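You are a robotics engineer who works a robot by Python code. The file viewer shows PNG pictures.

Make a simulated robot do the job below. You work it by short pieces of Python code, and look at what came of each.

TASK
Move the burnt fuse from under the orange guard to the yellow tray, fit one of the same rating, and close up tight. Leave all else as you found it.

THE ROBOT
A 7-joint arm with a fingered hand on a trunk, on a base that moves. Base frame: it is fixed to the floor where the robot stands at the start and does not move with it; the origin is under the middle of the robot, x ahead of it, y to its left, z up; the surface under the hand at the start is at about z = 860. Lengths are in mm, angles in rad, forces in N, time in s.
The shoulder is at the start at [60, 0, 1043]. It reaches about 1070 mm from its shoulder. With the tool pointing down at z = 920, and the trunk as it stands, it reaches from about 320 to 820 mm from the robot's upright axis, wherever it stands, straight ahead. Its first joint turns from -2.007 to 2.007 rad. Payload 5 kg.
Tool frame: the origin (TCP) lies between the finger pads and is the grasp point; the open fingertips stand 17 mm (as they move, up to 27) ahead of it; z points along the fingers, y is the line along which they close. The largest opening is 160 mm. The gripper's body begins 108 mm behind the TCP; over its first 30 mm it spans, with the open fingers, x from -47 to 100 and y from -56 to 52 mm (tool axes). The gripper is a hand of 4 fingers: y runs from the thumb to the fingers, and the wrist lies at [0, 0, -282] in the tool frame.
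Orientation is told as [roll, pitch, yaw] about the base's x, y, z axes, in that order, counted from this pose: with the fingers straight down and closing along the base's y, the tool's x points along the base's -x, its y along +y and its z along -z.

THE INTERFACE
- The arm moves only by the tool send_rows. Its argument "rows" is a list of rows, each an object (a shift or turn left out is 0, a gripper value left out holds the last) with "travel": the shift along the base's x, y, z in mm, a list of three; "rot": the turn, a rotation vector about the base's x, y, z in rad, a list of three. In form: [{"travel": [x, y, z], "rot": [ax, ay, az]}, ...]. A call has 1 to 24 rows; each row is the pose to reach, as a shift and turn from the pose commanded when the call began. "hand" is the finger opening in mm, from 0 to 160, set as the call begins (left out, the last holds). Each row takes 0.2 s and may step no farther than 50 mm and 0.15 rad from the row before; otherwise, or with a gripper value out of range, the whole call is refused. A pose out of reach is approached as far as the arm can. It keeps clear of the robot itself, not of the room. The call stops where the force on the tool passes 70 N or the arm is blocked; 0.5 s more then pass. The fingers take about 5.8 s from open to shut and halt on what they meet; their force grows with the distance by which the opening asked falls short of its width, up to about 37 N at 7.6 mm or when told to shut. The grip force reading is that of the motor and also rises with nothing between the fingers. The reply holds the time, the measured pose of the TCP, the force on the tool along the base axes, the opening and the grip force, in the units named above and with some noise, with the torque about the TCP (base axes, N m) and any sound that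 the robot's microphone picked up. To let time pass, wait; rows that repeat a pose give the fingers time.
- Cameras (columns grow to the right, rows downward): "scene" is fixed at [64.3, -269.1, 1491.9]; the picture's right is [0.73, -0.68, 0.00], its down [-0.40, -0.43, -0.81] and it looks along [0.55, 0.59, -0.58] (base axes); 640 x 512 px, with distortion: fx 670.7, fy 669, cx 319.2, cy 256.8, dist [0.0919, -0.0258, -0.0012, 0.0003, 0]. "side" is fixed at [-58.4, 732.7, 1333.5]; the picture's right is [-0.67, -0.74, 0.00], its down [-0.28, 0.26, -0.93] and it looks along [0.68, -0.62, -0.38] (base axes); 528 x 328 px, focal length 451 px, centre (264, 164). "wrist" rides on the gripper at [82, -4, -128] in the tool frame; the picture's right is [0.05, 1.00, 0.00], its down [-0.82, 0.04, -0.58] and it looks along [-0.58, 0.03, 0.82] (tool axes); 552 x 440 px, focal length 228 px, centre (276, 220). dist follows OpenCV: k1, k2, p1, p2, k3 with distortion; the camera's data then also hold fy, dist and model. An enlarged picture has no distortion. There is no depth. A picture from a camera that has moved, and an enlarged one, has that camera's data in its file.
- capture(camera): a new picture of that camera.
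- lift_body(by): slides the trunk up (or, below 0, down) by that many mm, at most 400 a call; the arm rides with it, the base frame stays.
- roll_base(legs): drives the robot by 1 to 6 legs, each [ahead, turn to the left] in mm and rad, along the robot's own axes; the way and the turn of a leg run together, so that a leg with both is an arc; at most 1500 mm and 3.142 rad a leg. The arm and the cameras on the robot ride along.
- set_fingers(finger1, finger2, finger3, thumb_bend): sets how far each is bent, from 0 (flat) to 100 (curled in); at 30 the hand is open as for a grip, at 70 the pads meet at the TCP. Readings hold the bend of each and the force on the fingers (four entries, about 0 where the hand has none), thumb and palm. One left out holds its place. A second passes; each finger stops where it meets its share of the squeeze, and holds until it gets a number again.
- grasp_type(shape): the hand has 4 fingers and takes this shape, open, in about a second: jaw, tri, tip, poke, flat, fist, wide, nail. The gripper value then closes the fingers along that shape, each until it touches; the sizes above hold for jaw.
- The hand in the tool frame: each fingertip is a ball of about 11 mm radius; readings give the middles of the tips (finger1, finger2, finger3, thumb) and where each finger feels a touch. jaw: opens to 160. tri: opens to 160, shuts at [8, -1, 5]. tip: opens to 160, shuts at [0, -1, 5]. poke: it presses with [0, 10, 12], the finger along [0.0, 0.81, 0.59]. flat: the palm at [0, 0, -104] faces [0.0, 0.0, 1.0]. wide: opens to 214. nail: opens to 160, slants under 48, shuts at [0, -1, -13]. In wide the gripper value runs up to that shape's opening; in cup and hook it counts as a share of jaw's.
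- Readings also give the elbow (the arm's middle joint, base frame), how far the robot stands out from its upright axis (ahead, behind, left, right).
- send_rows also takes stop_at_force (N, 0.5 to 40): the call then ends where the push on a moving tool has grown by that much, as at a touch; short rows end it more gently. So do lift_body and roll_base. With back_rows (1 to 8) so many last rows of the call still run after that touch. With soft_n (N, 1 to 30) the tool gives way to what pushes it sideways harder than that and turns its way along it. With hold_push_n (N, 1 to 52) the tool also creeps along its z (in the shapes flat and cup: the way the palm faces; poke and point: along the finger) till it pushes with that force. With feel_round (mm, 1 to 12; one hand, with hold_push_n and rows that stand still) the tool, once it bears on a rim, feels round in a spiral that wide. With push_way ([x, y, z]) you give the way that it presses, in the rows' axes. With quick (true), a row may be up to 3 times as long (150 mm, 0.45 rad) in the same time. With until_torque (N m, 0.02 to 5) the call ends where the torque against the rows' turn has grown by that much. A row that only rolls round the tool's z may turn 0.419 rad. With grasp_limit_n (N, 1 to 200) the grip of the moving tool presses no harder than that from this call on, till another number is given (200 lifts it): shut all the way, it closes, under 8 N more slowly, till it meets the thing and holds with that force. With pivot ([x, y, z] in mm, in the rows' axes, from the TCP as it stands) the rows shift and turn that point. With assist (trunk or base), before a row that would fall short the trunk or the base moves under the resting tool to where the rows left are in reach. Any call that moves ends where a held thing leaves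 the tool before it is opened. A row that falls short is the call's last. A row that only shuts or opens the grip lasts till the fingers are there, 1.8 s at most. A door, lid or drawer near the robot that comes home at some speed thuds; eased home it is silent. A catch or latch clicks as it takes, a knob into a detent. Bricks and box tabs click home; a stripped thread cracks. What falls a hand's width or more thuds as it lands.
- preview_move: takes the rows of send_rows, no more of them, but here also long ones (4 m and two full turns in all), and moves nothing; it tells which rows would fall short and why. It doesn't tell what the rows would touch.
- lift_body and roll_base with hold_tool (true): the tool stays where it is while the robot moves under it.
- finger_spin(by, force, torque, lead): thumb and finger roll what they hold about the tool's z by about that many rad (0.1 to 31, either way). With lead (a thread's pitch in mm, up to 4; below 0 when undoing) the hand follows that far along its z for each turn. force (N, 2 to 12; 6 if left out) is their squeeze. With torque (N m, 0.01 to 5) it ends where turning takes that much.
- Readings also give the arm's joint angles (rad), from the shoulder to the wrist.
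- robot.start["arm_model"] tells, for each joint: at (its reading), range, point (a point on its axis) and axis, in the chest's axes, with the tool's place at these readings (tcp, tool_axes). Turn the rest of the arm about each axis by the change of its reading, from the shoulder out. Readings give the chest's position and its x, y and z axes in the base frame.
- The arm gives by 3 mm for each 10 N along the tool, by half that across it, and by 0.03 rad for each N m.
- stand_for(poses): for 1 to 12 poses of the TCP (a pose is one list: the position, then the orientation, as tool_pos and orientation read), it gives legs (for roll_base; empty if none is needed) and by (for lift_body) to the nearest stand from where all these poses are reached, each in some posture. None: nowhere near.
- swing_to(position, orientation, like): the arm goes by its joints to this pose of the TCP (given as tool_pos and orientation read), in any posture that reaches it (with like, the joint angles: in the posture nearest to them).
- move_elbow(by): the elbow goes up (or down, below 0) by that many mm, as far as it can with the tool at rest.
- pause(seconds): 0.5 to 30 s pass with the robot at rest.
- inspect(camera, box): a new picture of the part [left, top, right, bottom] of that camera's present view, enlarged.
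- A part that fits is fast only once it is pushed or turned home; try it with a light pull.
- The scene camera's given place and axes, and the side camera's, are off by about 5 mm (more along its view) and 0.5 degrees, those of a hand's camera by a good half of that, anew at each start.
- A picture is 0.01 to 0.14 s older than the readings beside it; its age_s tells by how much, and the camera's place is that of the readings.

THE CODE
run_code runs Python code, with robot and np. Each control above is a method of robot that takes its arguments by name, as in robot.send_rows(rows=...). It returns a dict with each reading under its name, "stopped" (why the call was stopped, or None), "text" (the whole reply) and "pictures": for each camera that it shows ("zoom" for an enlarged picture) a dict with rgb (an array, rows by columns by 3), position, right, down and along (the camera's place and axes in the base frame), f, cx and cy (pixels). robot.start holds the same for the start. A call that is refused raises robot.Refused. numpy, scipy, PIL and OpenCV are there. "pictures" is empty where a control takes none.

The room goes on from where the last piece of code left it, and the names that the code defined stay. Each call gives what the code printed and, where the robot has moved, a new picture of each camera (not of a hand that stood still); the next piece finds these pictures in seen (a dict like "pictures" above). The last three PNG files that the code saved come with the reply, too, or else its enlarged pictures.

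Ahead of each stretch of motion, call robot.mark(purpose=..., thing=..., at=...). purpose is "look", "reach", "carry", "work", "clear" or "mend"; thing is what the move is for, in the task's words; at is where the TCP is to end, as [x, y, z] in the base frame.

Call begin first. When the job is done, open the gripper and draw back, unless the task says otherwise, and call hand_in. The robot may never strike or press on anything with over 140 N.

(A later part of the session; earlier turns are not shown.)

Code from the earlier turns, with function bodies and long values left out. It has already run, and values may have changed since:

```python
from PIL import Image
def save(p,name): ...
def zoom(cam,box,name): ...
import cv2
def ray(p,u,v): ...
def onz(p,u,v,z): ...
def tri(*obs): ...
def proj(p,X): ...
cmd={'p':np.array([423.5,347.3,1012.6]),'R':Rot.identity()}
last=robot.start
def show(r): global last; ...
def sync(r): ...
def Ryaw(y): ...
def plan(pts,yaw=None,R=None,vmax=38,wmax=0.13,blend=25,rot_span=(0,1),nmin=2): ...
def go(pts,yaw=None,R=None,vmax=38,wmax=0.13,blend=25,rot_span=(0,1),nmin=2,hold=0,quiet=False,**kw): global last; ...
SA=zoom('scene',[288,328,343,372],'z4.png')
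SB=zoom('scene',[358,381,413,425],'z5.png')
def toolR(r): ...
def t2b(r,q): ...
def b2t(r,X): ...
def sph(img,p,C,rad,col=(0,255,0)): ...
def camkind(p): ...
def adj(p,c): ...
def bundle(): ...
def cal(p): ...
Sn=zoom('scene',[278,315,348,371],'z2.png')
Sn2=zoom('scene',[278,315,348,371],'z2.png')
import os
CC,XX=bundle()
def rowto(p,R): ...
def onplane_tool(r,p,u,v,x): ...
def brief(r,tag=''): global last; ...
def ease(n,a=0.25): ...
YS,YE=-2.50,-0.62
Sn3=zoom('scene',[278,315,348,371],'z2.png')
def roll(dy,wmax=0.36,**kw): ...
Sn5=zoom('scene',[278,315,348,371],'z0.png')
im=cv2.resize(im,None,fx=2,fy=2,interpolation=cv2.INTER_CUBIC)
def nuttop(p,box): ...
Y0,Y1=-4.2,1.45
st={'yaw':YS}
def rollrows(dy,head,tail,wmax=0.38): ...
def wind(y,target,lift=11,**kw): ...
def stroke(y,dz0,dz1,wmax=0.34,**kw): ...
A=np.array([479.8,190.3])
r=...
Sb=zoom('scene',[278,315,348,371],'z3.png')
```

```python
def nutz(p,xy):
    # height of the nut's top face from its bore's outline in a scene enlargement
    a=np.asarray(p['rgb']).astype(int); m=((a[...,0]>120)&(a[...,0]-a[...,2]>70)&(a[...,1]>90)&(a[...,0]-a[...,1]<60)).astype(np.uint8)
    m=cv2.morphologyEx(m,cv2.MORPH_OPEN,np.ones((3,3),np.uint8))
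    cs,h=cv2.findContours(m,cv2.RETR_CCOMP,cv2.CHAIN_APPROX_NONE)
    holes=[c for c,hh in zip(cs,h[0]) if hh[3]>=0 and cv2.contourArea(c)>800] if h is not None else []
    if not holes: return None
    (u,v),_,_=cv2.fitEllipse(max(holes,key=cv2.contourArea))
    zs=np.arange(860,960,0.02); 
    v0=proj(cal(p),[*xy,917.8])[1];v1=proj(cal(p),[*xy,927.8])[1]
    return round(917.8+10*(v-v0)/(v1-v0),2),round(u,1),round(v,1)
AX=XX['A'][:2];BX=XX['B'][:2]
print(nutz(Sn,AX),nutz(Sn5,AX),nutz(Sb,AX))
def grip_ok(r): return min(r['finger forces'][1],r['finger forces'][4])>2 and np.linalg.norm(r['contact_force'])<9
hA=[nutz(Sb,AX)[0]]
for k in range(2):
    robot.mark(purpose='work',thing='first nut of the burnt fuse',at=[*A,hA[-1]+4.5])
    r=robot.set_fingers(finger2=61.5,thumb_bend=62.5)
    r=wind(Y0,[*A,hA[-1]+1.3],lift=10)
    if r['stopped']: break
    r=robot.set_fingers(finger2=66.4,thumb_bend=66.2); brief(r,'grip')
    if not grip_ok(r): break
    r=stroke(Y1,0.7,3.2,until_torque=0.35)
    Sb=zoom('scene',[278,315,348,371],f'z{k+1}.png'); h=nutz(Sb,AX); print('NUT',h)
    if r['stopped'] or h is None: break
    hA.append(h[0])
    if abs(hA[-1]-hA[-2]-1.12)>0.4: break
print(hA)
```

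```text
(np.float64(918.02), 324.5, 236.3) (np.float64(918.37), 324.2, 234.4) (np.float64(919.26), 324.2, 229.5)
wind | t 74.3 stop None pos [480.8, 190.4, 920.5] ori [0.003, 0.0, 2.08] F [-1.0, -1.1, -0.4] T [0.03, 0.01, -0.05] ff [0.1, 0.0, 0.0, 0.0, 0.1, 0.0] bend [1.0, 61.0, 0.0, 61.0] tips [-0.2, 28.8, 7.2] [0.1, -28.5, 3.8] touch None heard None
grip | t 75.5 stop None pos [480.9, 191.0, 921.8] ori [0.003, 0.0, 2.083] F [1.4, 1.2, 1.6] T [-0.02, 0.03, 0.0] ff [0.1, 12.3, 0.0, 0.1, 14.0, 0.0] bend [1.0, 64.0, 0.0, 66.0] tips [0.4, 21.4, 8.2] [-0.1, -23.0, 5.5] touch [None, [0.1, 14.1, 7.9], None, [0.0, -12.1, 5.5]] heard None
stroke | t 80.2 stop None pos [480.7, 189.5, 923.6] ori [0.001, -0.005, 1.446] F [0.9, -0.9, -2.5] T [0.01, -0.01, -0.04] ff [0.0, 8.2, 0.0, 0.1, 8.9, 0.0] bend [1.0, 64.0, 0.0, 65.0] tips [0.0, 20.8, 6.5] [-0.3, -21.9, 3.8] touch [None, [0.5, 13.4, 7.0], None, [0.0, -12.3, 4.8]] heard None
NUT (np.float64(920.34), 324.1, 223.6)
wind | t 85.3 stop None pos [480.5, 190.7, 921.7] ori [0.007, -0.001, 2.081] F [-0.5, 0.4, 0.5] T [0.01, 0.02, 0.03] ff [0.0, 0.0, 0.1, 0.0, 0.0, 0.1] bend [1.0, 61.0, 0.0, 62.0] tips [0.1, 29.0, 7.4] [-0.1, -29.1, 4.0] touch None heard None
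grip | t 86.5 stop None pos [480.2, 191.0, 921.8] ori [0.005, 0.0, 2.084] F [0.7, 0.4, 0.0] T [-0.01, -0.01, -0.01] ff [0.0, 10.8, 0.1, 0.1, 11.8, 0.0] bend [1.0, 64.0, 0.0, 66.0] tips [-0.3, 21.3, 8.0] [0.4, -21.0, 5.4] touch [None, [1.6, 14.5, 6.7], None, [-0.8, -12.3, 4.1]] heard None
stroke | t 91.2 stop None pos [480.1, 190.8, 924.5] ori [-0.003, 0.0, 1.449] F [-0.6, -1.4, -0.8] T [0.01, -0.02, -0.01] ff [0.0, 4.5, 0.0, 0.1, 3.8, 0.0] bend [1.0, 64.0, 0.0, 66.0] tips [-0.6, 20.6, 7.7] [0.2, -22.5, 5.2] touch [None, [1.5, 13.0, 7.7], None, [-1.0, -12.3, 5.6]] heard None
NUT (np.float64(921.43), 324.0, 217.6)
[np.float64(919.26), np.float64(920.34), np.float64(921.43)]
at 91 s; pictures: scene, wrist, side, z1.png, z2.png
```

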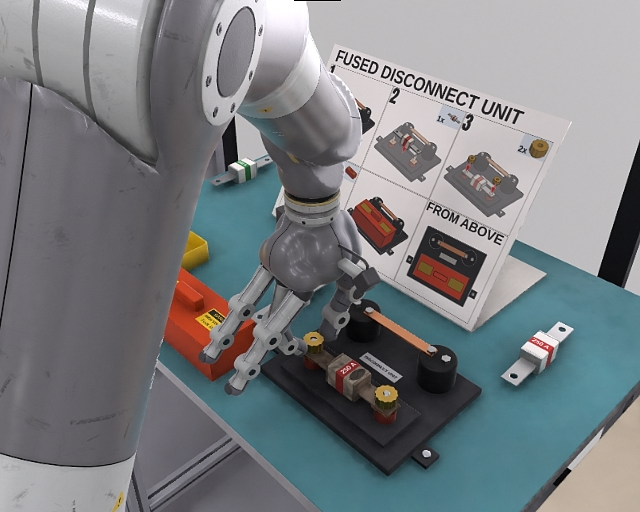

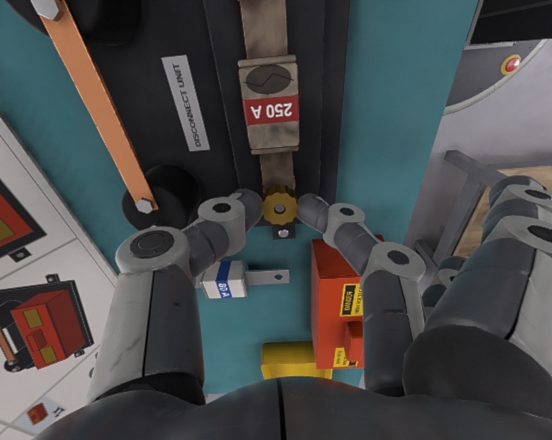

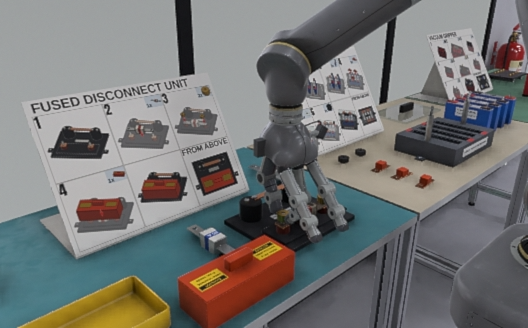

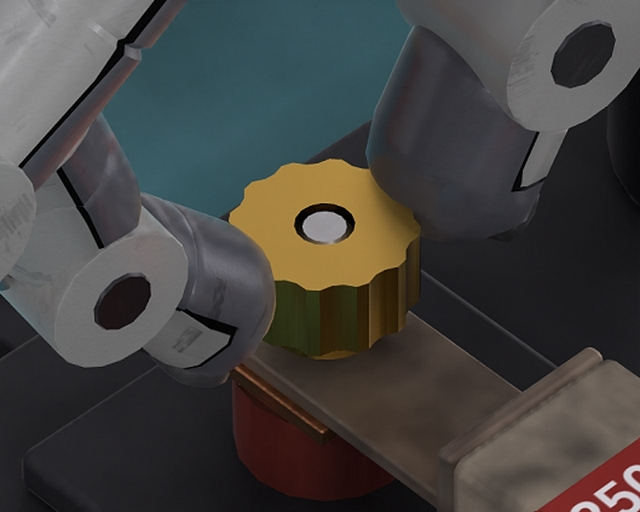

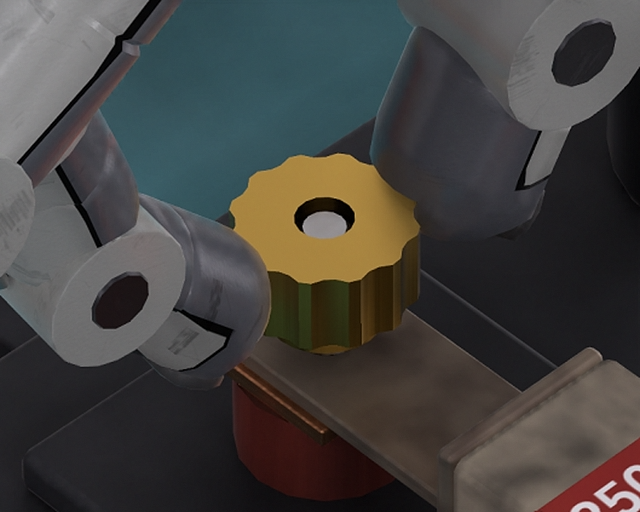

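```python
def undo(xy,XYc,box,H,n,name):
    for k in range(n):
        robot.mark(purpose='work',thing=name,at=[float(xy[0]),float(xy[1]),float(H[-1]+4.5)])
        r=robot.set_fingers(finger2=61.5,thumb_bend=62.5)
        r=wind(Y0,[*xy,H[-1]+0.8],lift=max(0,932.5-cmd['p'][2]))
        if r['stopped']: break
        r=robot.set_fingers(finger2=66.8,thumb_bend=66.5); brief(r,'grip')
        if not grip_ok(r): break
        r=stroke(Y1,0.7,3.5,until_torque=0.35)
        Sb=zoom('scene',box,f'z{k%3+1}.png'); h=nutz(Sb,XYc); print('NUT',h, [l for l in r['text'].split('\n') if 'heard' in l])
        if r['stopped'] or h is None: break
        H.append(float(h[0]))
        if abs(H[-1]-H[-2]-1.12)>0.4: break
    print(H)
undo(A,AX,[278,310,348,366],hA,3,'first nut of the burnt fuse')
```

```text
wind | t 96.5 stop None pos [481.2, 188.7, 921.6] ori [0.004, -0.004, 2.078] F [0.5, -0.8, -0.5] T [0.02, -0.02, 0.0] ff [0.0, 0.1, 0.0, 0.0, 0.0, 0.0] bend [1.0, 61.0, 0.0, 62.0] tips [0.1, 28.2, 5.7] [0.3, -29.1, 3.6] touch None heard None
grip | t 97.7 stop None pos [480.0, 189.5, 922.7] ori [0.006, -0.003, 2.082] F [1.5, 1.1, -0.4] T [-0.03, 0.06, 0.0] ff [0.1, 11.6, 0.0, 0.0, 13.2, 0.0] bend [1.0, 64.0, 0.0, 65.0] tips [-0.4, 21.4, 7.2] [0.1, -21.5, 3.7] touch [None, [0.0, 14.5, 6.6], None, [-0.7, -12.0, 4.2]] heard None
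stroke | t 102.2 stop None pos [480.6, 190.0, 924.1] ori [0.007, 0.0, 1.451] F [0.6, -0.9, -3.7] T [-0.03, 0.09, -0.04] ff [0.0, 10.6, 0.0, 0.0, 11.8, 0.0] bend [1.0, 64.0, 0.0, 65.0] tips [-0.4, 21.4, 7.2] [0.1, -21.5, 3.7] touch [None, [1.0, 14.0, 7.2], None, [-1.0, -11.1, 4.2]] heard None
NUT (np.float64(922.54), 323.9, 257.1) []
wind | t 107.5 stop None pos [479.2, 189.9, 922.7] ori [0.006, -0.002, 2.079] F [-0.1, 0.3, -0.4] T [0.0, 0.01, 0.0] ff [0.0, 0.0, 0.0, 0.0, 0.1, 0.1] bend [1.0, 61.0, 0.0, 62.0] tips [-0.1, 28.8, 7.0] [0.5, -29.5, 3.7] touch None heard None
grip | t 108.6 stop None pos [480.1, 190.9, 923.0] ori [0.004, -0.001, 2.082] F [1.6, 1.4, -0.2] T [-0.01, 0.06, 0.03] ff [0.0, 11.4, 0.0, 0.0, 13.5, 0.1] bend [1.0, 64.0, 0.0, 66.0] tips [0.0, 21.2, 6.9] [0.1, -22.0, 5.2] touch [None, [-1.1, 14.2, 7.7], None, [-0.1, -11.4, 4.8]] heard None
stroke | t 113.1 stop None pos [481.3, 191.4, 926.7] ori [0.0, -0.001, 1.454] F [0.8, -0.9, -1.1] T [0.01, 0.02, 0.0] ff [0.0, 12.6, 0.0, 0.0, 13.0, 0.0] bend [1.0, 64.0, 0.0, 66.0] tips [0.2, 22.1, 8.3] [-0.4, -21.4, 3.6] touch [None, [-1.0, 13.9, 6.9], None, [1.3, -10.6, 5.1]] heard None
NUT (np.float64(926.26), 316.7, 236.7) []
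[np.float64(919.26), np.float64(920.34), np.float64(921.43), 922.54, 926.26]
at 113 s; pictures: scene, wrist, side, z1.png, z2.png
```

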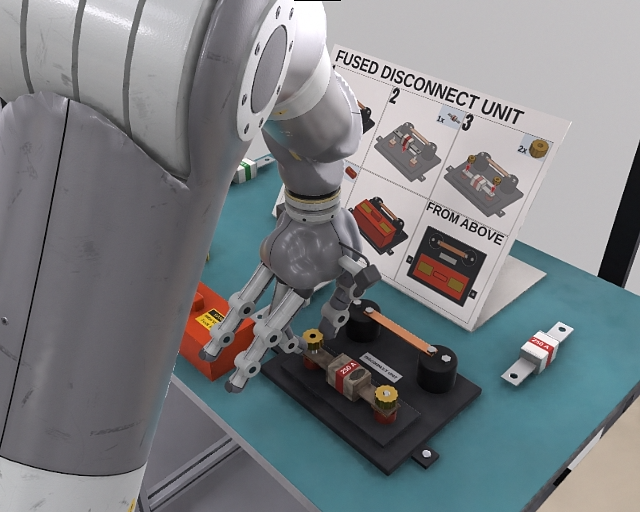

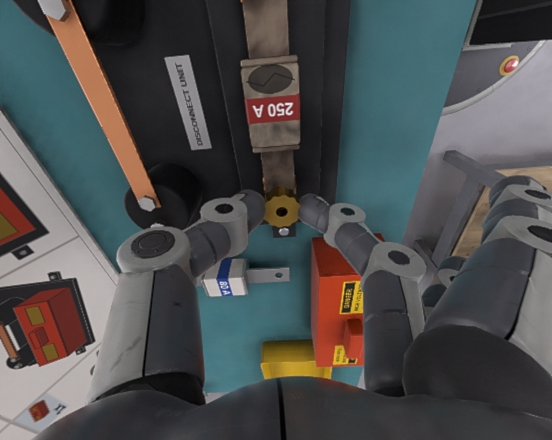

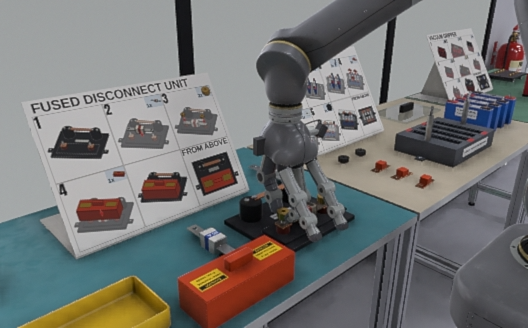

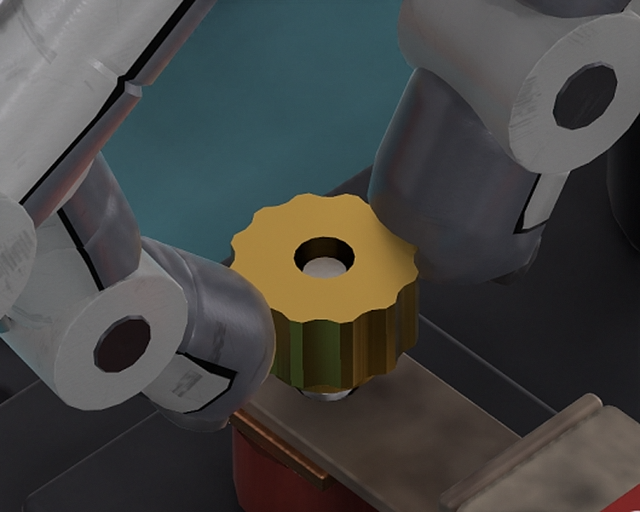

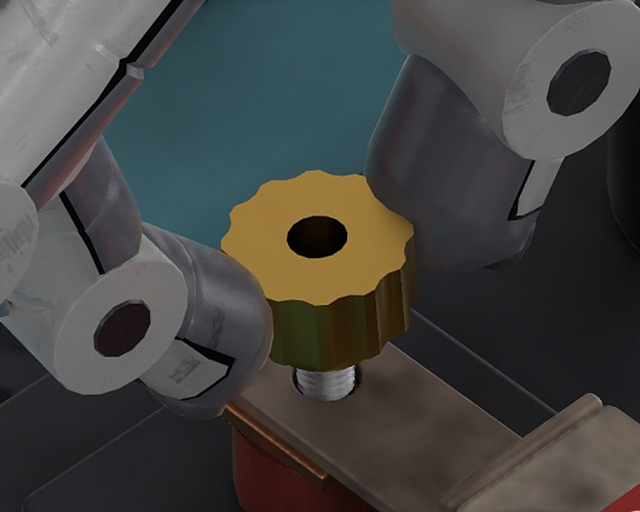

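```python
print(last['joint angles'],last['elbow'])
RfreeA=last; WfreeA=zoom('wrist',[231,180,323,254],'z1.png')
robot.mark(purpose='carry',thing='first nut of the burnt fuse',at=[384,185,881])
r=go([[*A,943]],vmax=5,stop_at_force=6,quiet=True); brief(r)
Sb=zoom('scene',[278,300,348,356],'z2.png')
if not r['stopped'] and grip_ok(r):
    r=go([[*A,952],[384,185,952],[384,185,888]],vmax=24,blend=22,quiet=True); brief(r)
    print(r['joint angles'])
    Sb=zoom('scene',[190,360,280,432],'z3.png')
```

```text
[0.323, 0.314, 0.859, 1.991, -0.595, 1.124, -2.648] [203.5, -14.4, 1405.0]
5 rows None [480.1, 190.7, 943.3] [0.002, 0.0, 1.446] [0.4, -0.4, -0.4] 136.6
 | t 114.5 stop None pos [480.1, 190.7, 943.3] ori [0.002, 0.0, 1.446] F [0.4, -0.4, -0.4] T [0.02, 0.0, -0.01] ff [0.1, 12.9, 0.0, 0.1, 12.8, 0.1] bend [1.0, 64.0, 0.0, 66.0] tips [0.2, 22.1, 8.3] [-0.4, -21.4, 3.6] touch [None, [-0.7, 15.0, 6.5], None, [1.6, -11.0, 5.6]] heard None
9 rows None [384.4, 185.8, 888.7] [0.002, 0.0, 1.446] [0.6, 0.6, 0.0] 136.5
 | t 116.5 stop None pos [384.4, 185.8, 888.7] ori [0.002, 0.0, 1.446] F [0.6, 0.6, 0.0] T [-0.03, 0.01, 0.03] ff [0.1, 12.8, 0.0, 0.0, 12.7, 0.1] bend [1.0, 64.0, 0.0, 66.0] tips [0.2, 22.1, 8.3] [-0.4, -21.4, 3.6] touch [None, [-1.3, 15.4, 7.3], None, [1.0, -10.2, 4.9]] heard None
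[0.363, 0.138, 0.925, 2.288, -0.394, 0.906, -2.588]
at 117 s; pictures: scene, wrist, side, z1.png, z2.png, z3.png
```

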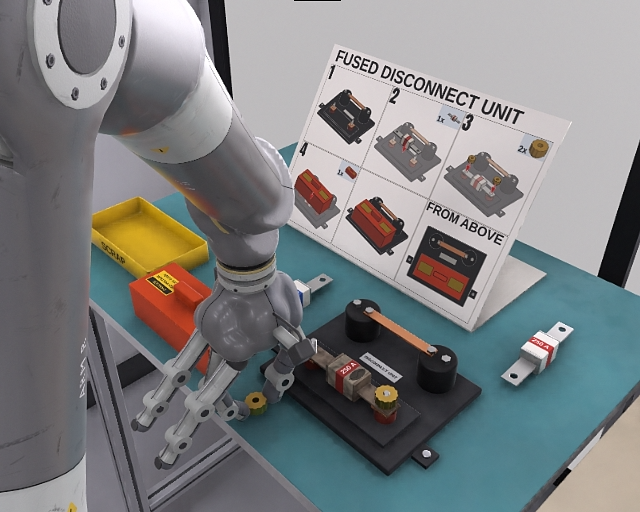

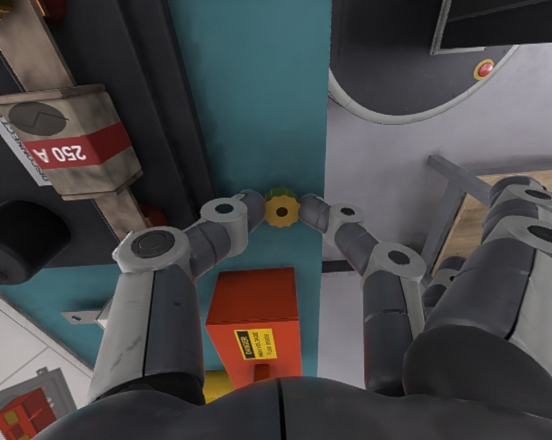

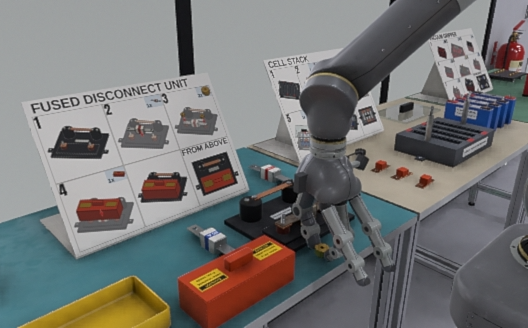

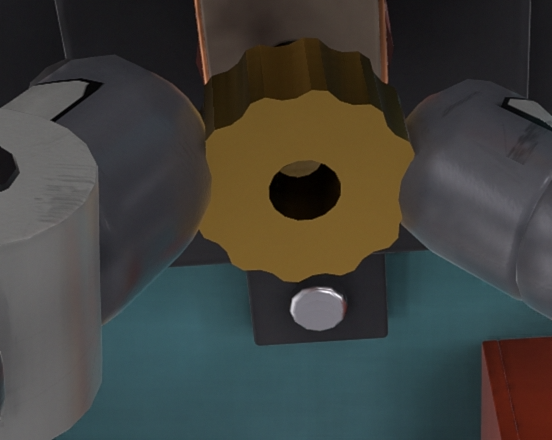

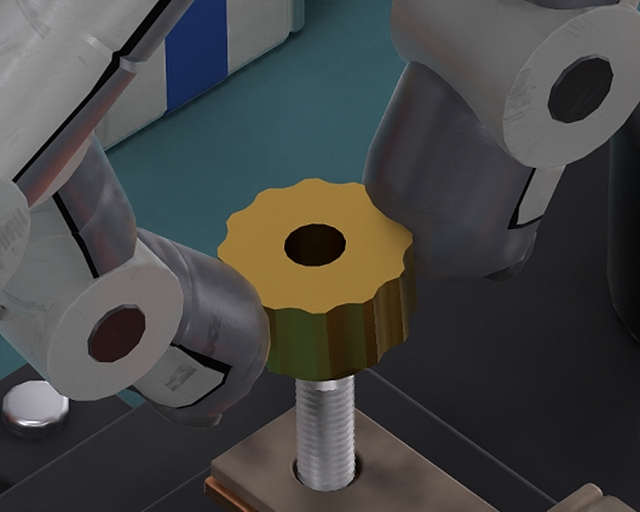

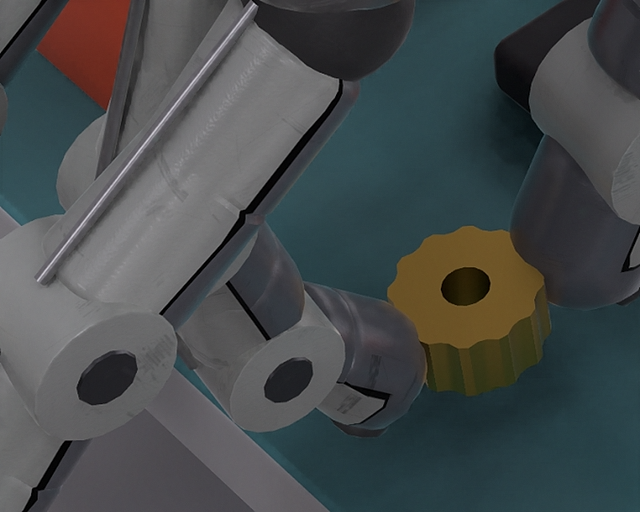

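```python
r=go([[384,185,877]],vmax=2,stop_at_force=2,quiet=True); brief(r,'down')
NA_set=np.array(r['tool_pos'])
if r['stopped']:
    robot.mark(purpose='clear',thing='first nut of the burnt fuse',at=[384,185,float(NA_set[2])])
    r=robot.set_fingers(finger2=61,thumb_bend=62); show(r)
Sb=zoom('scene',[220,375,290,431],'z1.png'); Wb=zoom('wrist',[231,180,323,254],'z2.png')
```

```text
8 rows stopped in row 8: the force on the tool changed by as much as was asked; the commanded pose now lies on the row's line, as far along as the tool got [384.5, 185.9, 879.9] [0.0, 0.0, 1.446] [0.4, -0.2, 0.9] 139.8
down | t 118.6 stop stopped in row 8: the force on the tool changed by as much as was asked; the commanded pose now lies on the row's line, as far along as the tool got pos [384.5, 185.9, 879.9] ori [0.0, 0.0, 1.446] F [0.4, -0.2, 0.9] T [0.01, -0.01, -0.02] ff [0.0, 6.2, 0.0, 0.0, 7.3, 0.0] bend [1.0, 65.0, 0.0, 66.0] tips [-0.4, 19.7, 6.6] [-0.1, -23.6, 5.6] touch [None, [0.0, 12.1, 5.2], None, [0.6, -15.7, 6.9]] heard None
stopped: None
t: 119.7
tool_pos: [385.3, 185.7, 881.6]
orientation: [-0.004, -0.001, 1.446]
contact_force: [1.1, -0.1, 2.5]
mean force: [-0.38, 0.16, 0.56]
ft_torque: [-0.04, -0.12, 0.0]
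width: 144.6
grip_force: 1.7
shape: fingers
bend: [1.0, 61.0, 0.0, 64.0]
finger forces: [0.0, 0.0, 0.1, 0.0, 2.6, 0.0]
fingertips: [[30.2, 125.6, -16.8], [0.4, 28.6, 6.3], [-30.6, 126.3, -16.3], [-0.5, -28.5, 5.4]]
touch: [-, -, -, [0.6, -32.8, 20.4]]
joint angles: [0.351, 0.157, 0.916, 2.297, -0.414, 0.878, -2.553]
elbow: [152.4, -1.2, 1423.5]
trunk travel left (down, up): [-652.0, 338.0]
robot x, y, heading: [0.2, 1.3, 0.001]
stands out: [465.0, 302.0, 345.0, 345.0]
chest position: [-0.1, 0.4, 1043.8]
chest axes: [[1.0, -0.0001, 0.0], [0.0001, 1.0, -0.0001], [0.0, 0.0001, 1.0]]
at 120 s; pictures: scene, wrist, side, z1.png, z2.png
```

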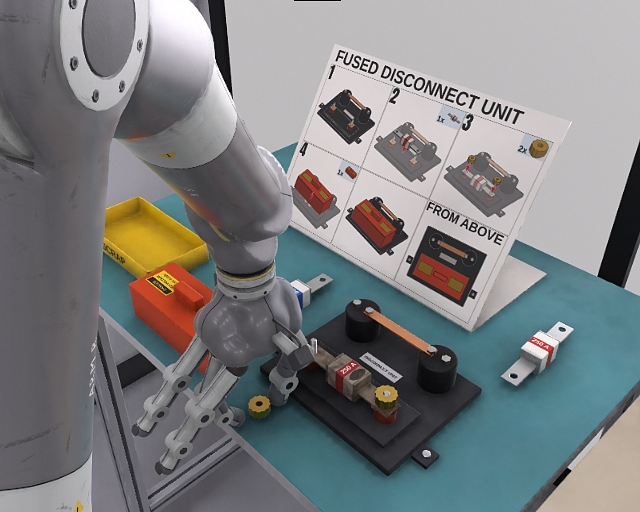

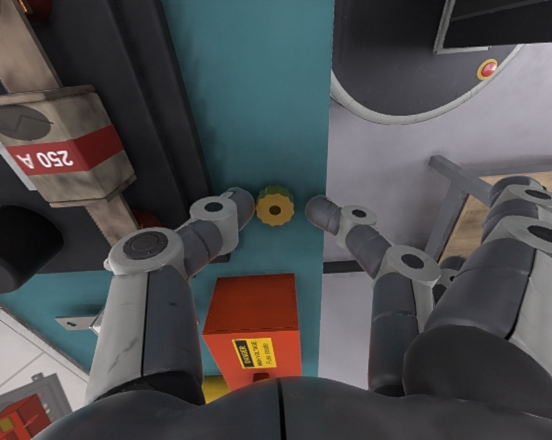

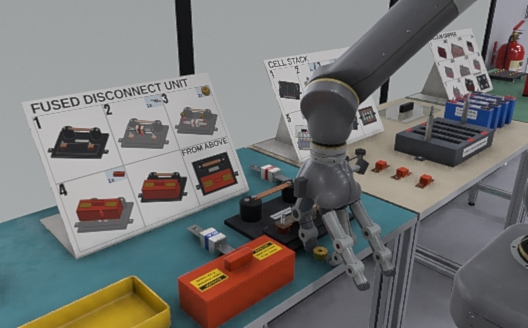

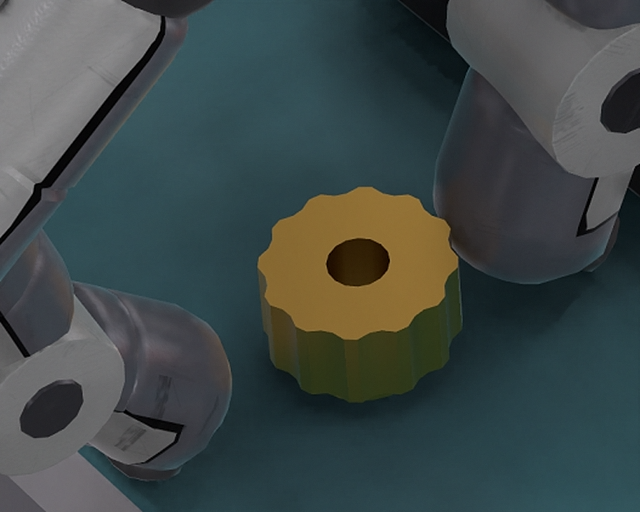

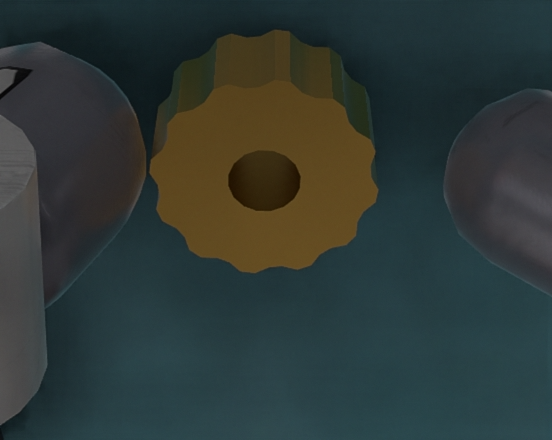

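```python
print('nutA',tri((cal(Sb),358,262),(cal(Wb),264.5,180.5)))
cmd['p']=np.array([384,185,880.3])
B=np.array([481.6,70.7])
robot.mark(purpose='reach',thing='second nut of the burnt fuse',at=[*B,921])
r=go([[386,185,948],[*B,945]],yaw=0.35,vmax=26,wmax=0.145,blend=20,rot_span=(0.22,1),quiet=True); st['yaw']=0.35
if not r['stopped']:
    d=np.array([*B,920.3])-cmd['p']
    rows=rollrows(Y0-st['yaw'],[[0,0,-3],[0,0,-10]],[[0,0,-19],d])
    r=robot.send_rows(rows=rows); cmd['p']=np.array([*B,920.3]);st['yaw']=Y0;cmd['R']=Ryaw(Y0);brief(r,'wind');print(r['joint angles'])
    if not r['stopped'] and np.abs(np.array(r['tool_pos'])-cmd['p']).max()<1.8:
        r=robot.set_fingers(finger2=66.8,thumb_bend=66.5); brief(r,'grip')
Sb=zoom('scene',[352,362,422,418],'z1.png'); Wb=zoom('wrist',[231,180,323,254],'z2.png')
print(nutz(Sb,BX),nutz(SB,BX))
```

```text
nutA (array([387.2, 184.6, 881. ]), [0.0, 0.0])
13 rows None [483.0, 69.8, 944.8] [0.006, -0.001, 0.349] [0.3, -0.5, 0.6] 143.5
wind | t 126.6 stop None pos [482.4, 71.5, 919.9] ori [0.003, 0.004, 2.078] F [-0.1, -0.5, 0.4] T [-0.03, 0.01, 0.04] ff [0.1, 0.1, 0.0, 0.0, 0.1, 0.0] bend [1.0, 61.0, 0.0, 65.0] tips [0.4, 28.6, 6.3] [-0.1, -28.4, 5.3] touch None heard None
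[0.082, 0.161, 0.269, 2.1, -0.339, 1.04, 2.576]
grip | t 127.8 stop None pos [482.1, 71.4, 919.6] ori [0.006, 0.003, 2.083] F [-1.4, 0.7, -0.2] T [-0.08, 0.1, 0.0] ff [0.0, 12.4, 0.0, 0.0, 12.2, 0.0] bend [1.0, 65.0, 0.0, 65.0] tips [0.0, 20.9, 7.0] [-0.5, -23.1, 4.5] touch [None, [0.9, 12.8, 7.3], None, [0.1, -13.2, 3.6]] heard None
None (np.float64(917.98), 330.8, 143.8)
at 128 s; pictures: scene, wrist, side, z1.png, z2.png
```

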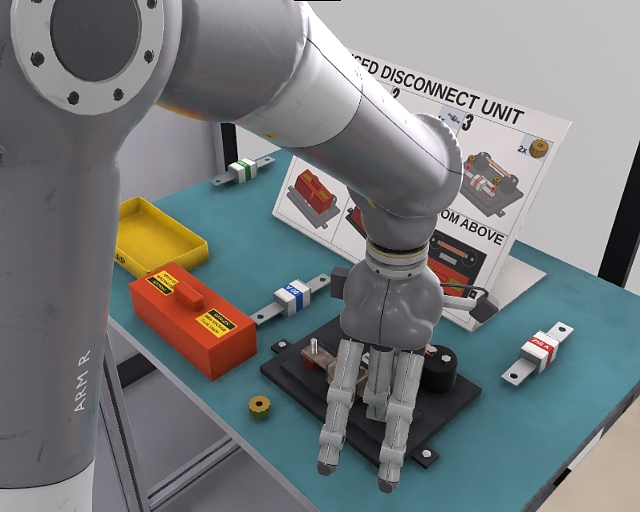

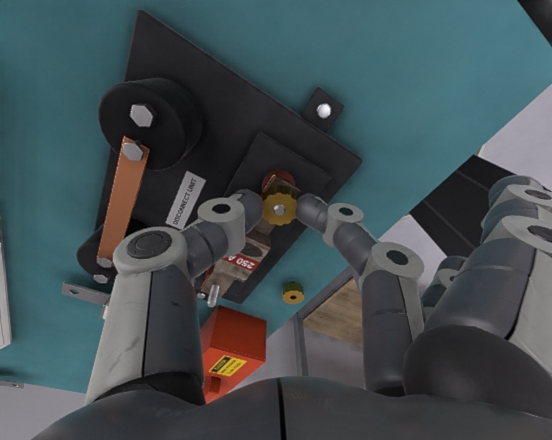

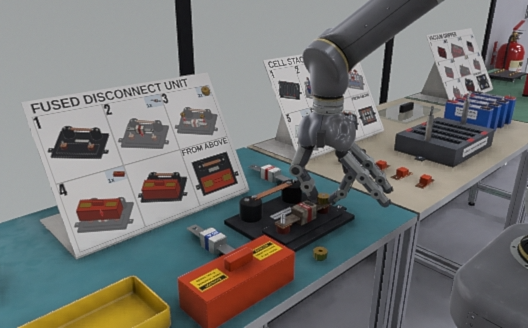

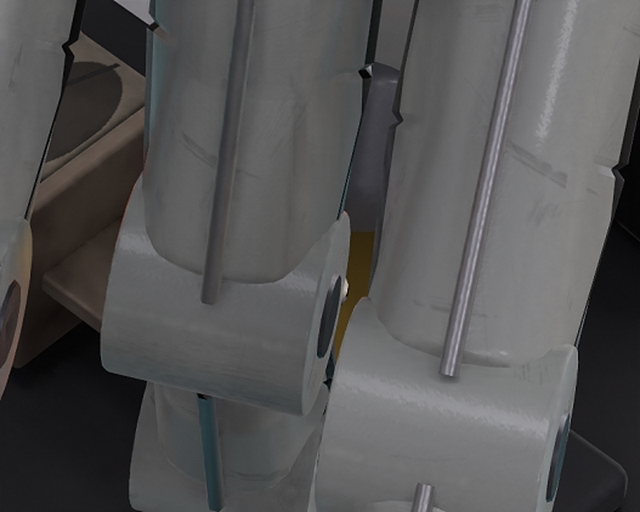

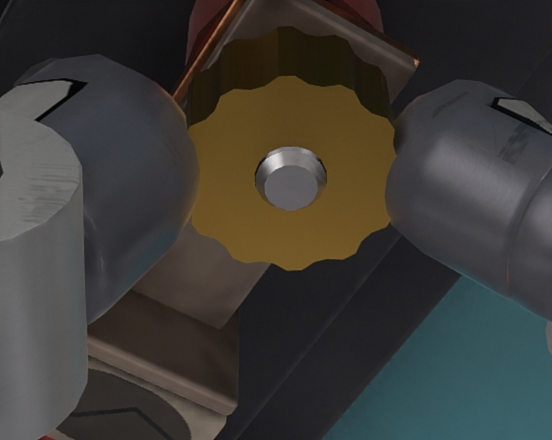

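```python
robot.mark(purpose='work',thing='second nut of the burnt fuse',at=[*B,923])
def slow(dy,dz,n,**kw):
    r=robot.send_rows(rows=[{'travel':[0,0,dz*(i+1)/n],'rot':[0,0,dy*(i+1)/n]} for i in range(n)],**kw)
    if r['stopped']:
        ym=r['orientation'][2]; ynew=ym+2*np.pi*round((st['yaw']+dy/2-ym)/(2*np.pi)); cmd['p']=cmd['p']+[0,0,dz*(ynew-st['yaw'])/dy]; st['yaw']=ynew
    else:
        st['yaw']+=dy; cmd['p']=cmd['p']+[0,0,dz]
    cmd['R']=Ryaw(st['yaw']);brief(r,'slow');return r
r=slow(0.2,0.7,3,until_torque=0.6)
W1b=zoom('wrist',[231,180,323,254],'z1.png')
if not r['stopped']:
    r=slow(0.2,0.6,2,until_torque=0.6)
W2b=zoom('wrist',[231,180,323,254],'z2.png')
```

```text
slow | t 129.3 stop None pos [482.0, 71.4, 920.2] ori [0.005, -0.001, 2.28] F [-1.2, 0.2, -1.6] T [-0.1, 0.08, 0.0] ff [0.1, 12.0, 0.1, 0.0, 11.5, 0.0] bend [1.0, 64.0, 0.0, 65.0] tips [0.0, 20.9, 7.0] [-0.5, -23.1, 4.5] touch [None, [1.0, 12.8, 7.6], None, [0.0, -12.9, 3.2]] heard None
slow | t 129.9 stop None pos [481.1, 71.4, 921.9] ori [0.008, -0.003, 2.477] F [-1.0, 0.6, -1.8] T [-0.04, 0.07, -0.03] ff [0.1, 12.0, 0.0, 0.0, 11.2, 0.0] bend [1.0, 64.0, 0.0, 65.0] tips [0.0, 20.9, 7.0] [-0.3, -21.9, 4.0] touch [None, [1.2, 13.0, 7.7], None, [-0.1, -12.7, 5.3]] heard None
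at 130 s; pictures: scene, wrist, side, z1.png, z2.png
```

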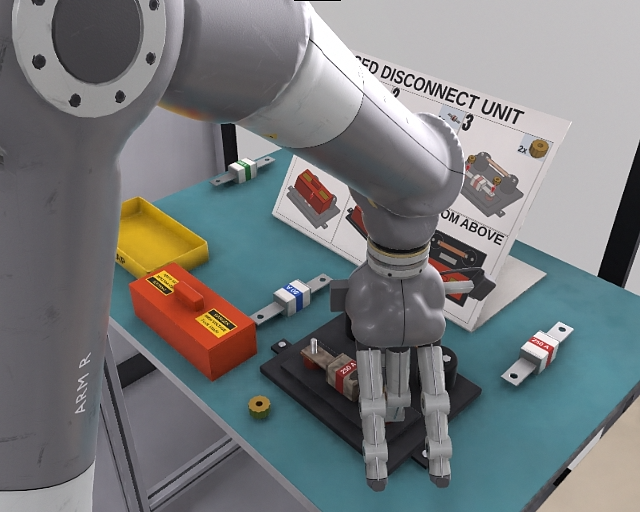

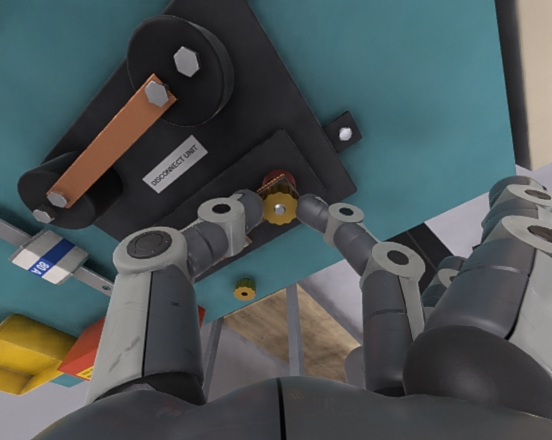

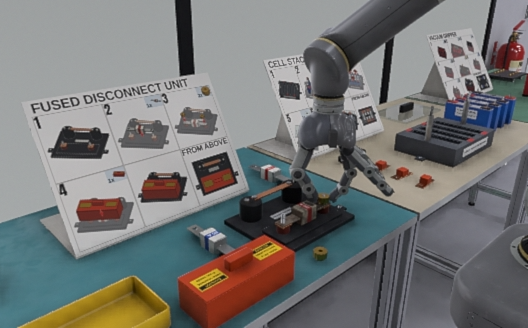

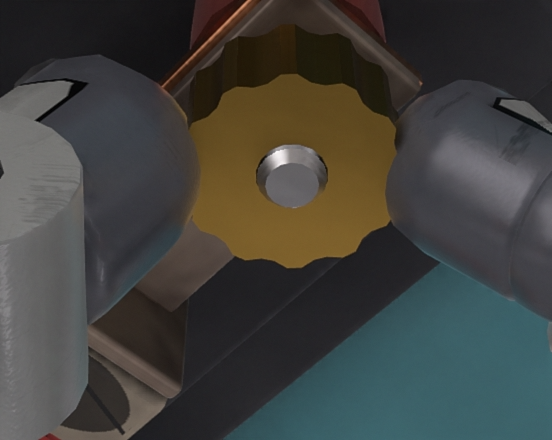

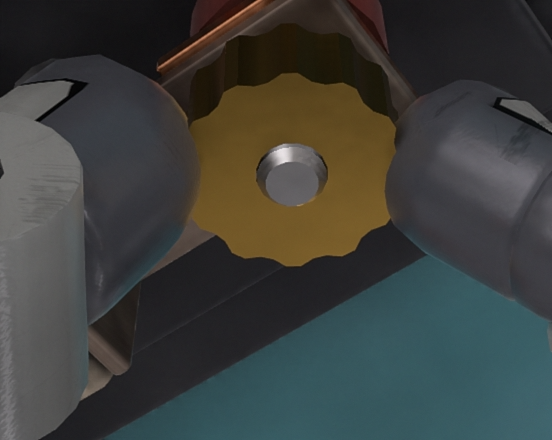

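```python
BOXB=[352,358,422,414]
r=stroke(Y1,0.1,0.4,until_torque=0.35)
Sb=zoom('scene',BOXB,'z1.png'); h=nutz(Sb,BX); print('NUT',h)
hB=[float(h[0])] if h else [918.95]
def undo(xy,XYc,box,H,n,name):
    for k in range(n):
        pull=3.5 if H[-1]+1.12>922.6 else 1.4
        robot.mark(purpose='work',thing=name,at=[float(xy[0]),float(xy[1]),float(H[-1]+1+pull)])
        r=robot.set_fingers(finger2=61.5,thumb_bend=62.5)
        r=wind(Y0,[*xy,max(920.6,H[-1]+0.8)],lift=max(0,932.5-cmd['p'][2]))
        if r['stopped']: break
        r=robot.set_fingers(finger2=66.8,thumb_bend=66.5); brief(r,'grip')
        if not grip_ok(r): break
        r=stroke(Y1,0.7,pull,until_torque=0.35)
        Sb=zoom('scene',box,f'z{k%3+1}.png'); h=nutz(Sb,XYc); print('NUT',h, [l for l in r['text'].split('\n') if 'heard' in l],r['joint angles'])
        if r['stopped'] or h is None: break
        H.append(float(h[0]))
        if abs(H[-1]-H[-2]-1.12)>0.4: break
    print(H)
if not r['stopped'] and h and abs(h[0]-918.95)<0.5:
    undo(B,BX,BOXB,hB,4,'second nut of the burnt fuse')
```

```text
stroke | t 134.2 stop None pos [481.4, 71.0, 922.7] ori [0.004, -0.002, 1.452] F [0.3, 1.1, 2.5] T [-0.01, -0.06, -0.04] ff [0.0, 9.1, 0.1, 0.1, 10.0, 0.0] bend [1.0, 65.0, 0.0, 64.0] tips [0.2, 20.0, 6.8] [-0.6, -22.0, 1.6] touch [None, [-0.5, 13.1, 7.3], None, [0.6, -13.6, 5.7]] heard None
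NUT None
at 134 s; pictures: scene, wrist, side, z1.png
```

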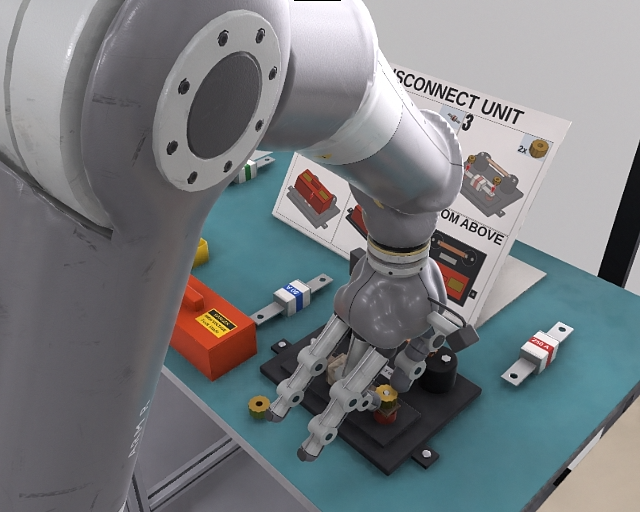

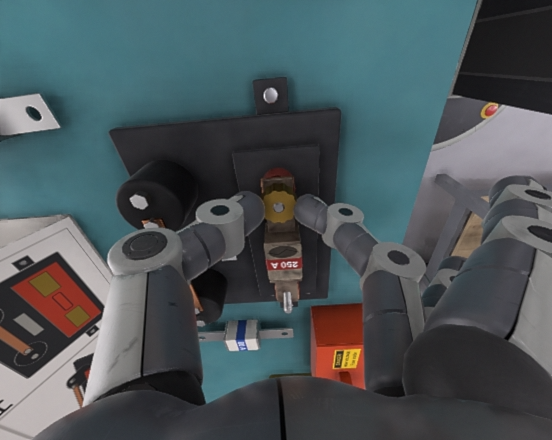

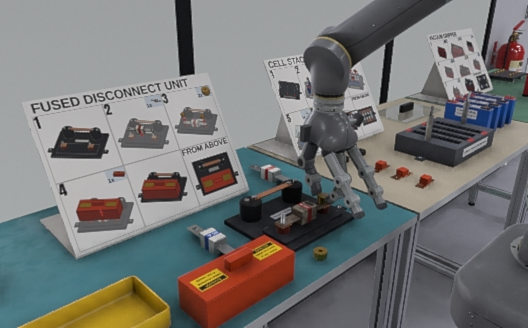

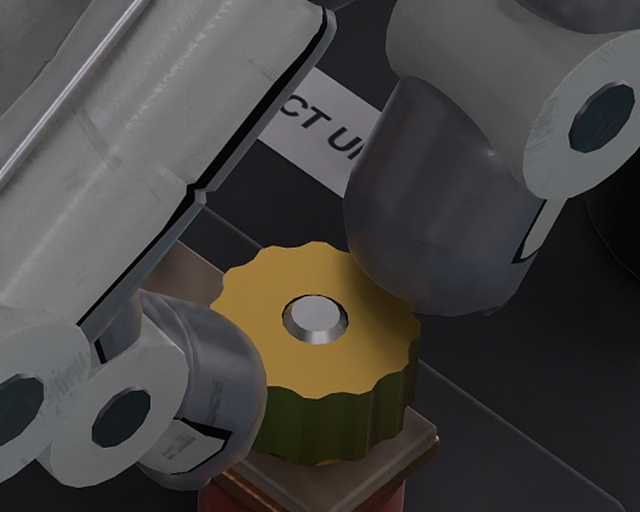

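```python
def nutmask(p):
    hsv=cv2.cvtColor(cv2.GaussianBlur(np.asarray(p['rgb']).astype(np.uint8),(3,3),0),cv2.COLOR_RGB2HSV).astype(int)
    m=((hsv[...,0]>=14)&(hsv[...,0]<=26)&(hsv[...,1]>110)&(hsv[...,2]>66)).astype(np.uint8)
    return cv2.morphologyEx(m,cv2.MORPH_OPEN,np.ones((3,3),np.uint8))
def bore(p):
    cs,h=cv2.findContours(nutmask(p),cv2.RETR_CCOMP,cv2.CHAIN_APPROX_NONE)
    holes=[c for c,hh in zip(cs,h[0]) if hh[3]>=0 and 800<cv2.contourArea(c)<6000] if h is not None else []
    if not holes: return None
    return cv2.fitEllipse(max(holes,key=cv2.contourArea))[0]
def nutz(p,xy):
    b=bore(p)
    if b is None: return None
    u,v=b;v0=proj(cal(p),[*xy,917.8])[1];v1=proj(cal(p),[*xy,927.8])[1]
    return round(float(917.8+10*(v-v0)/(v1-v0)),2),round(u,1),round(v,1)
h=nutz(Sb,BX);print(h,nutz(SB,BX),nutz(SA,AX))
hB=[h[0]]
def undo(xy,XYc,box,H,n,name):
    for k in range(n):
        pull=3.5 if H[-1]+1.12>922.6 else 1.0
        robot.mark(purpose='work',thing=name,at=[float(xy[0]),float(xy[1]),float(H[-1]+pull)])
        r=robot.set_fingers(finger2=61.5,thumb_bend=62.5)
        r=wind(Y0,[*xy,max(920.0,H[-1]+0.3)],lift=max(0,932.5-cmd['p'][2]))
        if r['stopped']: break
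        r=robot.set_fingers(finger2=66.8,thumb_bend=66.5); brief(r,'grip')
        if not grip_ok(r): break
        r=stroke(Y1,0.5,pull,until_torque=0.35)
        Sb=zoom('scene',box,f'z{k%3+1}.png'); h=nutz(Sb,XYc); print('NUT',h, [l for l in r['text'].split('\n') if 'heard' in l],r['joint angles'])
        if r['stopped'] or h is None: break
        H.append(float(h[0]))
        if abs(H[-1]-H[-2]-1.12)>0.4: break
    print(H)
if abs(h[0]-918.95)<0.5:
    undo(B,BX,BOXB,hB,4,'second nut of the burnt fuse')
```

```text
(918.61, 315.0, 319.2) (918.0, 331.2, 143.6) (918.25, 296.3, 147.6)
wind | t 140.0 stop None pos [484.3, 70.2, 920.4] ori [0.0, -0.006, 2.085] F [-0.4, 0.1, 0.1] T [0.0, 0.03, 0.01] ff [0.0, 0.0, 0.0, 0.1, 0.1, 0.0] bend [1.0, 61.0, 0.0, 62.0] tips [-0.7, 29.5, 6.0] [0.2, -29.0, 4.0] touch None heard None
grip | t 141.1 stop None pos [483.1, 71.4, 920.1] ori [0.0, -0.004, 2.086] F [0.5, 0.1, 1.2] T [-0.04, -0.02, -0.07] ff [0.0, 11.8, 0.0, 0.0, 11.6, 0.1] bend [1.0, 64.0, 0.0, 67.0] tips [-0.3, 21.1, 7.9] [-0.5, -21.2, 4.9] touch [None, [1.1, 13.5, 7.2], None, [-0.9, -12.4, 4.4]] heard None
stroke | t 145.8 stop None pos [482.3, 70.5, 921.7] ori [0.004, -0.005, 1.447] F [0.5, -2.9, 1.1] T [-0.01, -0.04, -0.05] ff [0.0, 5.2, 0.0, 0.0, 6.5, 0.0] bend [1.0, 64.0, 0.0, 66.0] tips [-0.3, 21.1, 7.9] [0.7, -23.2, 5.9] touch [None, [0.7, 12.7, 8.1], None, [-0.7, -13.1, 6.3]] heard None
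NUT (919.79, 315.3, 312.5) [] [0.815, 0.297, 1.096, 2.098, -0.618, 1.091, -2.852]
wind | t 151.1 stop None pos [480.5, 71.2, 918.5] ori [0.001, -0.005, 2.081] F [0.8, 0.3, -0.2] T [0.01, 0.02, 0.0] ff [0.0, 0.0, 0.0, 0.0, 0.0, 0.0] bend [1.0, 61.0, 0.0, 62.0] tips [0.3, 29.5, 6.4] [0.4, -28.9, 5.5] touch None heard None
grip | t 152.3 stop None pos [481.1, 71.6, 919.1] ori [0.001, -0.004, 2.084] F [1.4, 2.1, 0.4] T [-0.02, 0.05, -0.05] ff [0.0, 11.3, 0.1, 0.0, 13.6, 0.1] bend [1.0, 64.0, 0.0, 66.0] tips [0.4, 20.5, 7.0] [-1.0, -21.6, 4.0] touch [None, [2.0, 14.3, 7.1], None, [1.0, -11.9, 3.8]] heard None
stroke | t 157.0 stop None pos [481.6, 71.1, 919.5] ori [0.002, 0.002, 1.454] F [-3.2, -1.3, -3.8] T [-0.01, 0.05, -0.02] ff [0.0, 6.8, 0.0, 0.0, 4.7, 0.0] bend [1.0, 65.0, 0.0, 62.0] tips [0.0, 20.8, 6.2] [0.6, -23.2, 1.3] touch [None, [0.3, 12.8, 5.9], None, [0.5, -13.3, 0.8]] heard None
NUT (920.83, 315.7, 306.6) [] [0.89, 0.365, 1.21, 2.1, -0.724, 1.119, -2.775]
wind | t 162.4 stop None pos [480.8, 71.3, 919.7] ori [0.002, 0.0, 2.081] F [0.3, 0.6, 0.2] T [0.04, -0.04, -0.01] ff [0.1, 0.0, 0.0, 0.0, 0.0, 0.0] bend [1.0, 61.0, 0.0, 62.0] tips [-0.9, 29.1, 6.9] [0.4, -29.5, 4.2] touch None heard None
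grip | t 163.5 stop None pos [481.6, 70.3, 919.9] ori [0.002, 0.0, 2.082] F [2.7, 0.0, 0.6] T [0.0, 0.02, -0.01] ff [0.0, 11.6, 0.1, 0.0, 13.8, 0.1] bend [1.0, 64.0, 0.0, 67.0] tips [-0.4, 20.7, 7.0] [-0.2, -21.2, 5.2] touch [None, [1.1, 13.5, 7.1], None, [-0.8, -11.9, 4.6]] heard None
stroke | t 168.2 stop None pos [481.4, 70.3, 922.6] ori [0.003, -0.008, 1.453] F [-0.3, 1.0, -2.5] T [0.01, 0.01, -0.01] ff [0.0, 5.4, 0.1, 0.1, 5.4, 0.1] bend [1.0, 65.0, 0.0, 65.0] tips [-0.4, 20.7, 7.0] [0.3, -23.5, 4.0] touch [None, [1.0, 12.8, 7.1], None, [-0.8, -12.7, 3.2]] heard None
NUT (921.89, 316.1, 300.6) [] [0.958, 0.424, 1.307, 2.1, -0.805, 1.154, -2.726]
wind | t 173.6 stop None pos [481.5, 70.6, 922.8] ori [0.001, -0.006, 2.081] F [-1.0, 0.3, -0.3] T [0.01, -0.01, 0.03] ff [0.0, 0.1, 0.0, 0.0, 0.0, 0.0] bend [1.0, 61.0, 0.0, 62.0] tips [0.2, 28.7, 5.1] [0.5, -28.7, 4.6] touch None heard None
grip | t 174.9 stop None pos [482.2, 71.6, 920.7] ori [0.003, -0.004, 2.083] F [2.7, 1.6, 1.0] T [-0.02, 0.04, -0.01] ff [0.1, 12.2, 0.0, 0.1, 15.0, 0.1] bend [1.0, 64.0, 0.0, 66.0] tips [0.1, 20.7, 7.5] [-0.5, -22.2, 3.5] touch [None, [1.8, 13.1, 6.4], None, [0.5, -11.9, 4.7]] heard None
stroke | t 179.3 stop None pos [481.9, 71.5, 924.0] ori [-0.003, -0.005, 1.451] F [1.3, 1.1, -1.3] T [0.01, -0.03, 0.02] ff [0.0, 11.8, 0.0, 0.0, 13.5, 0.0] bend [1.0, 64.0, 0.0, 65.0] tips [-0.1, 22.6, 6.6] [-0.3, -20.6, 4.3] touch [None, [0.4, 14.8, 6.6], None, [-0.3, -10.7, 3.5]] heard None
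NUT (924.39, 311.0, 286.4) [] [0.997, 0.478, 1.379, 2.098, -0.883, 1.194, -2.676]
[918.61, 919.79, 920.83, 921.89, 924.39]
at 179 s; pictures: scene, wrist, side, z2.png, z3.png, z1.png
```

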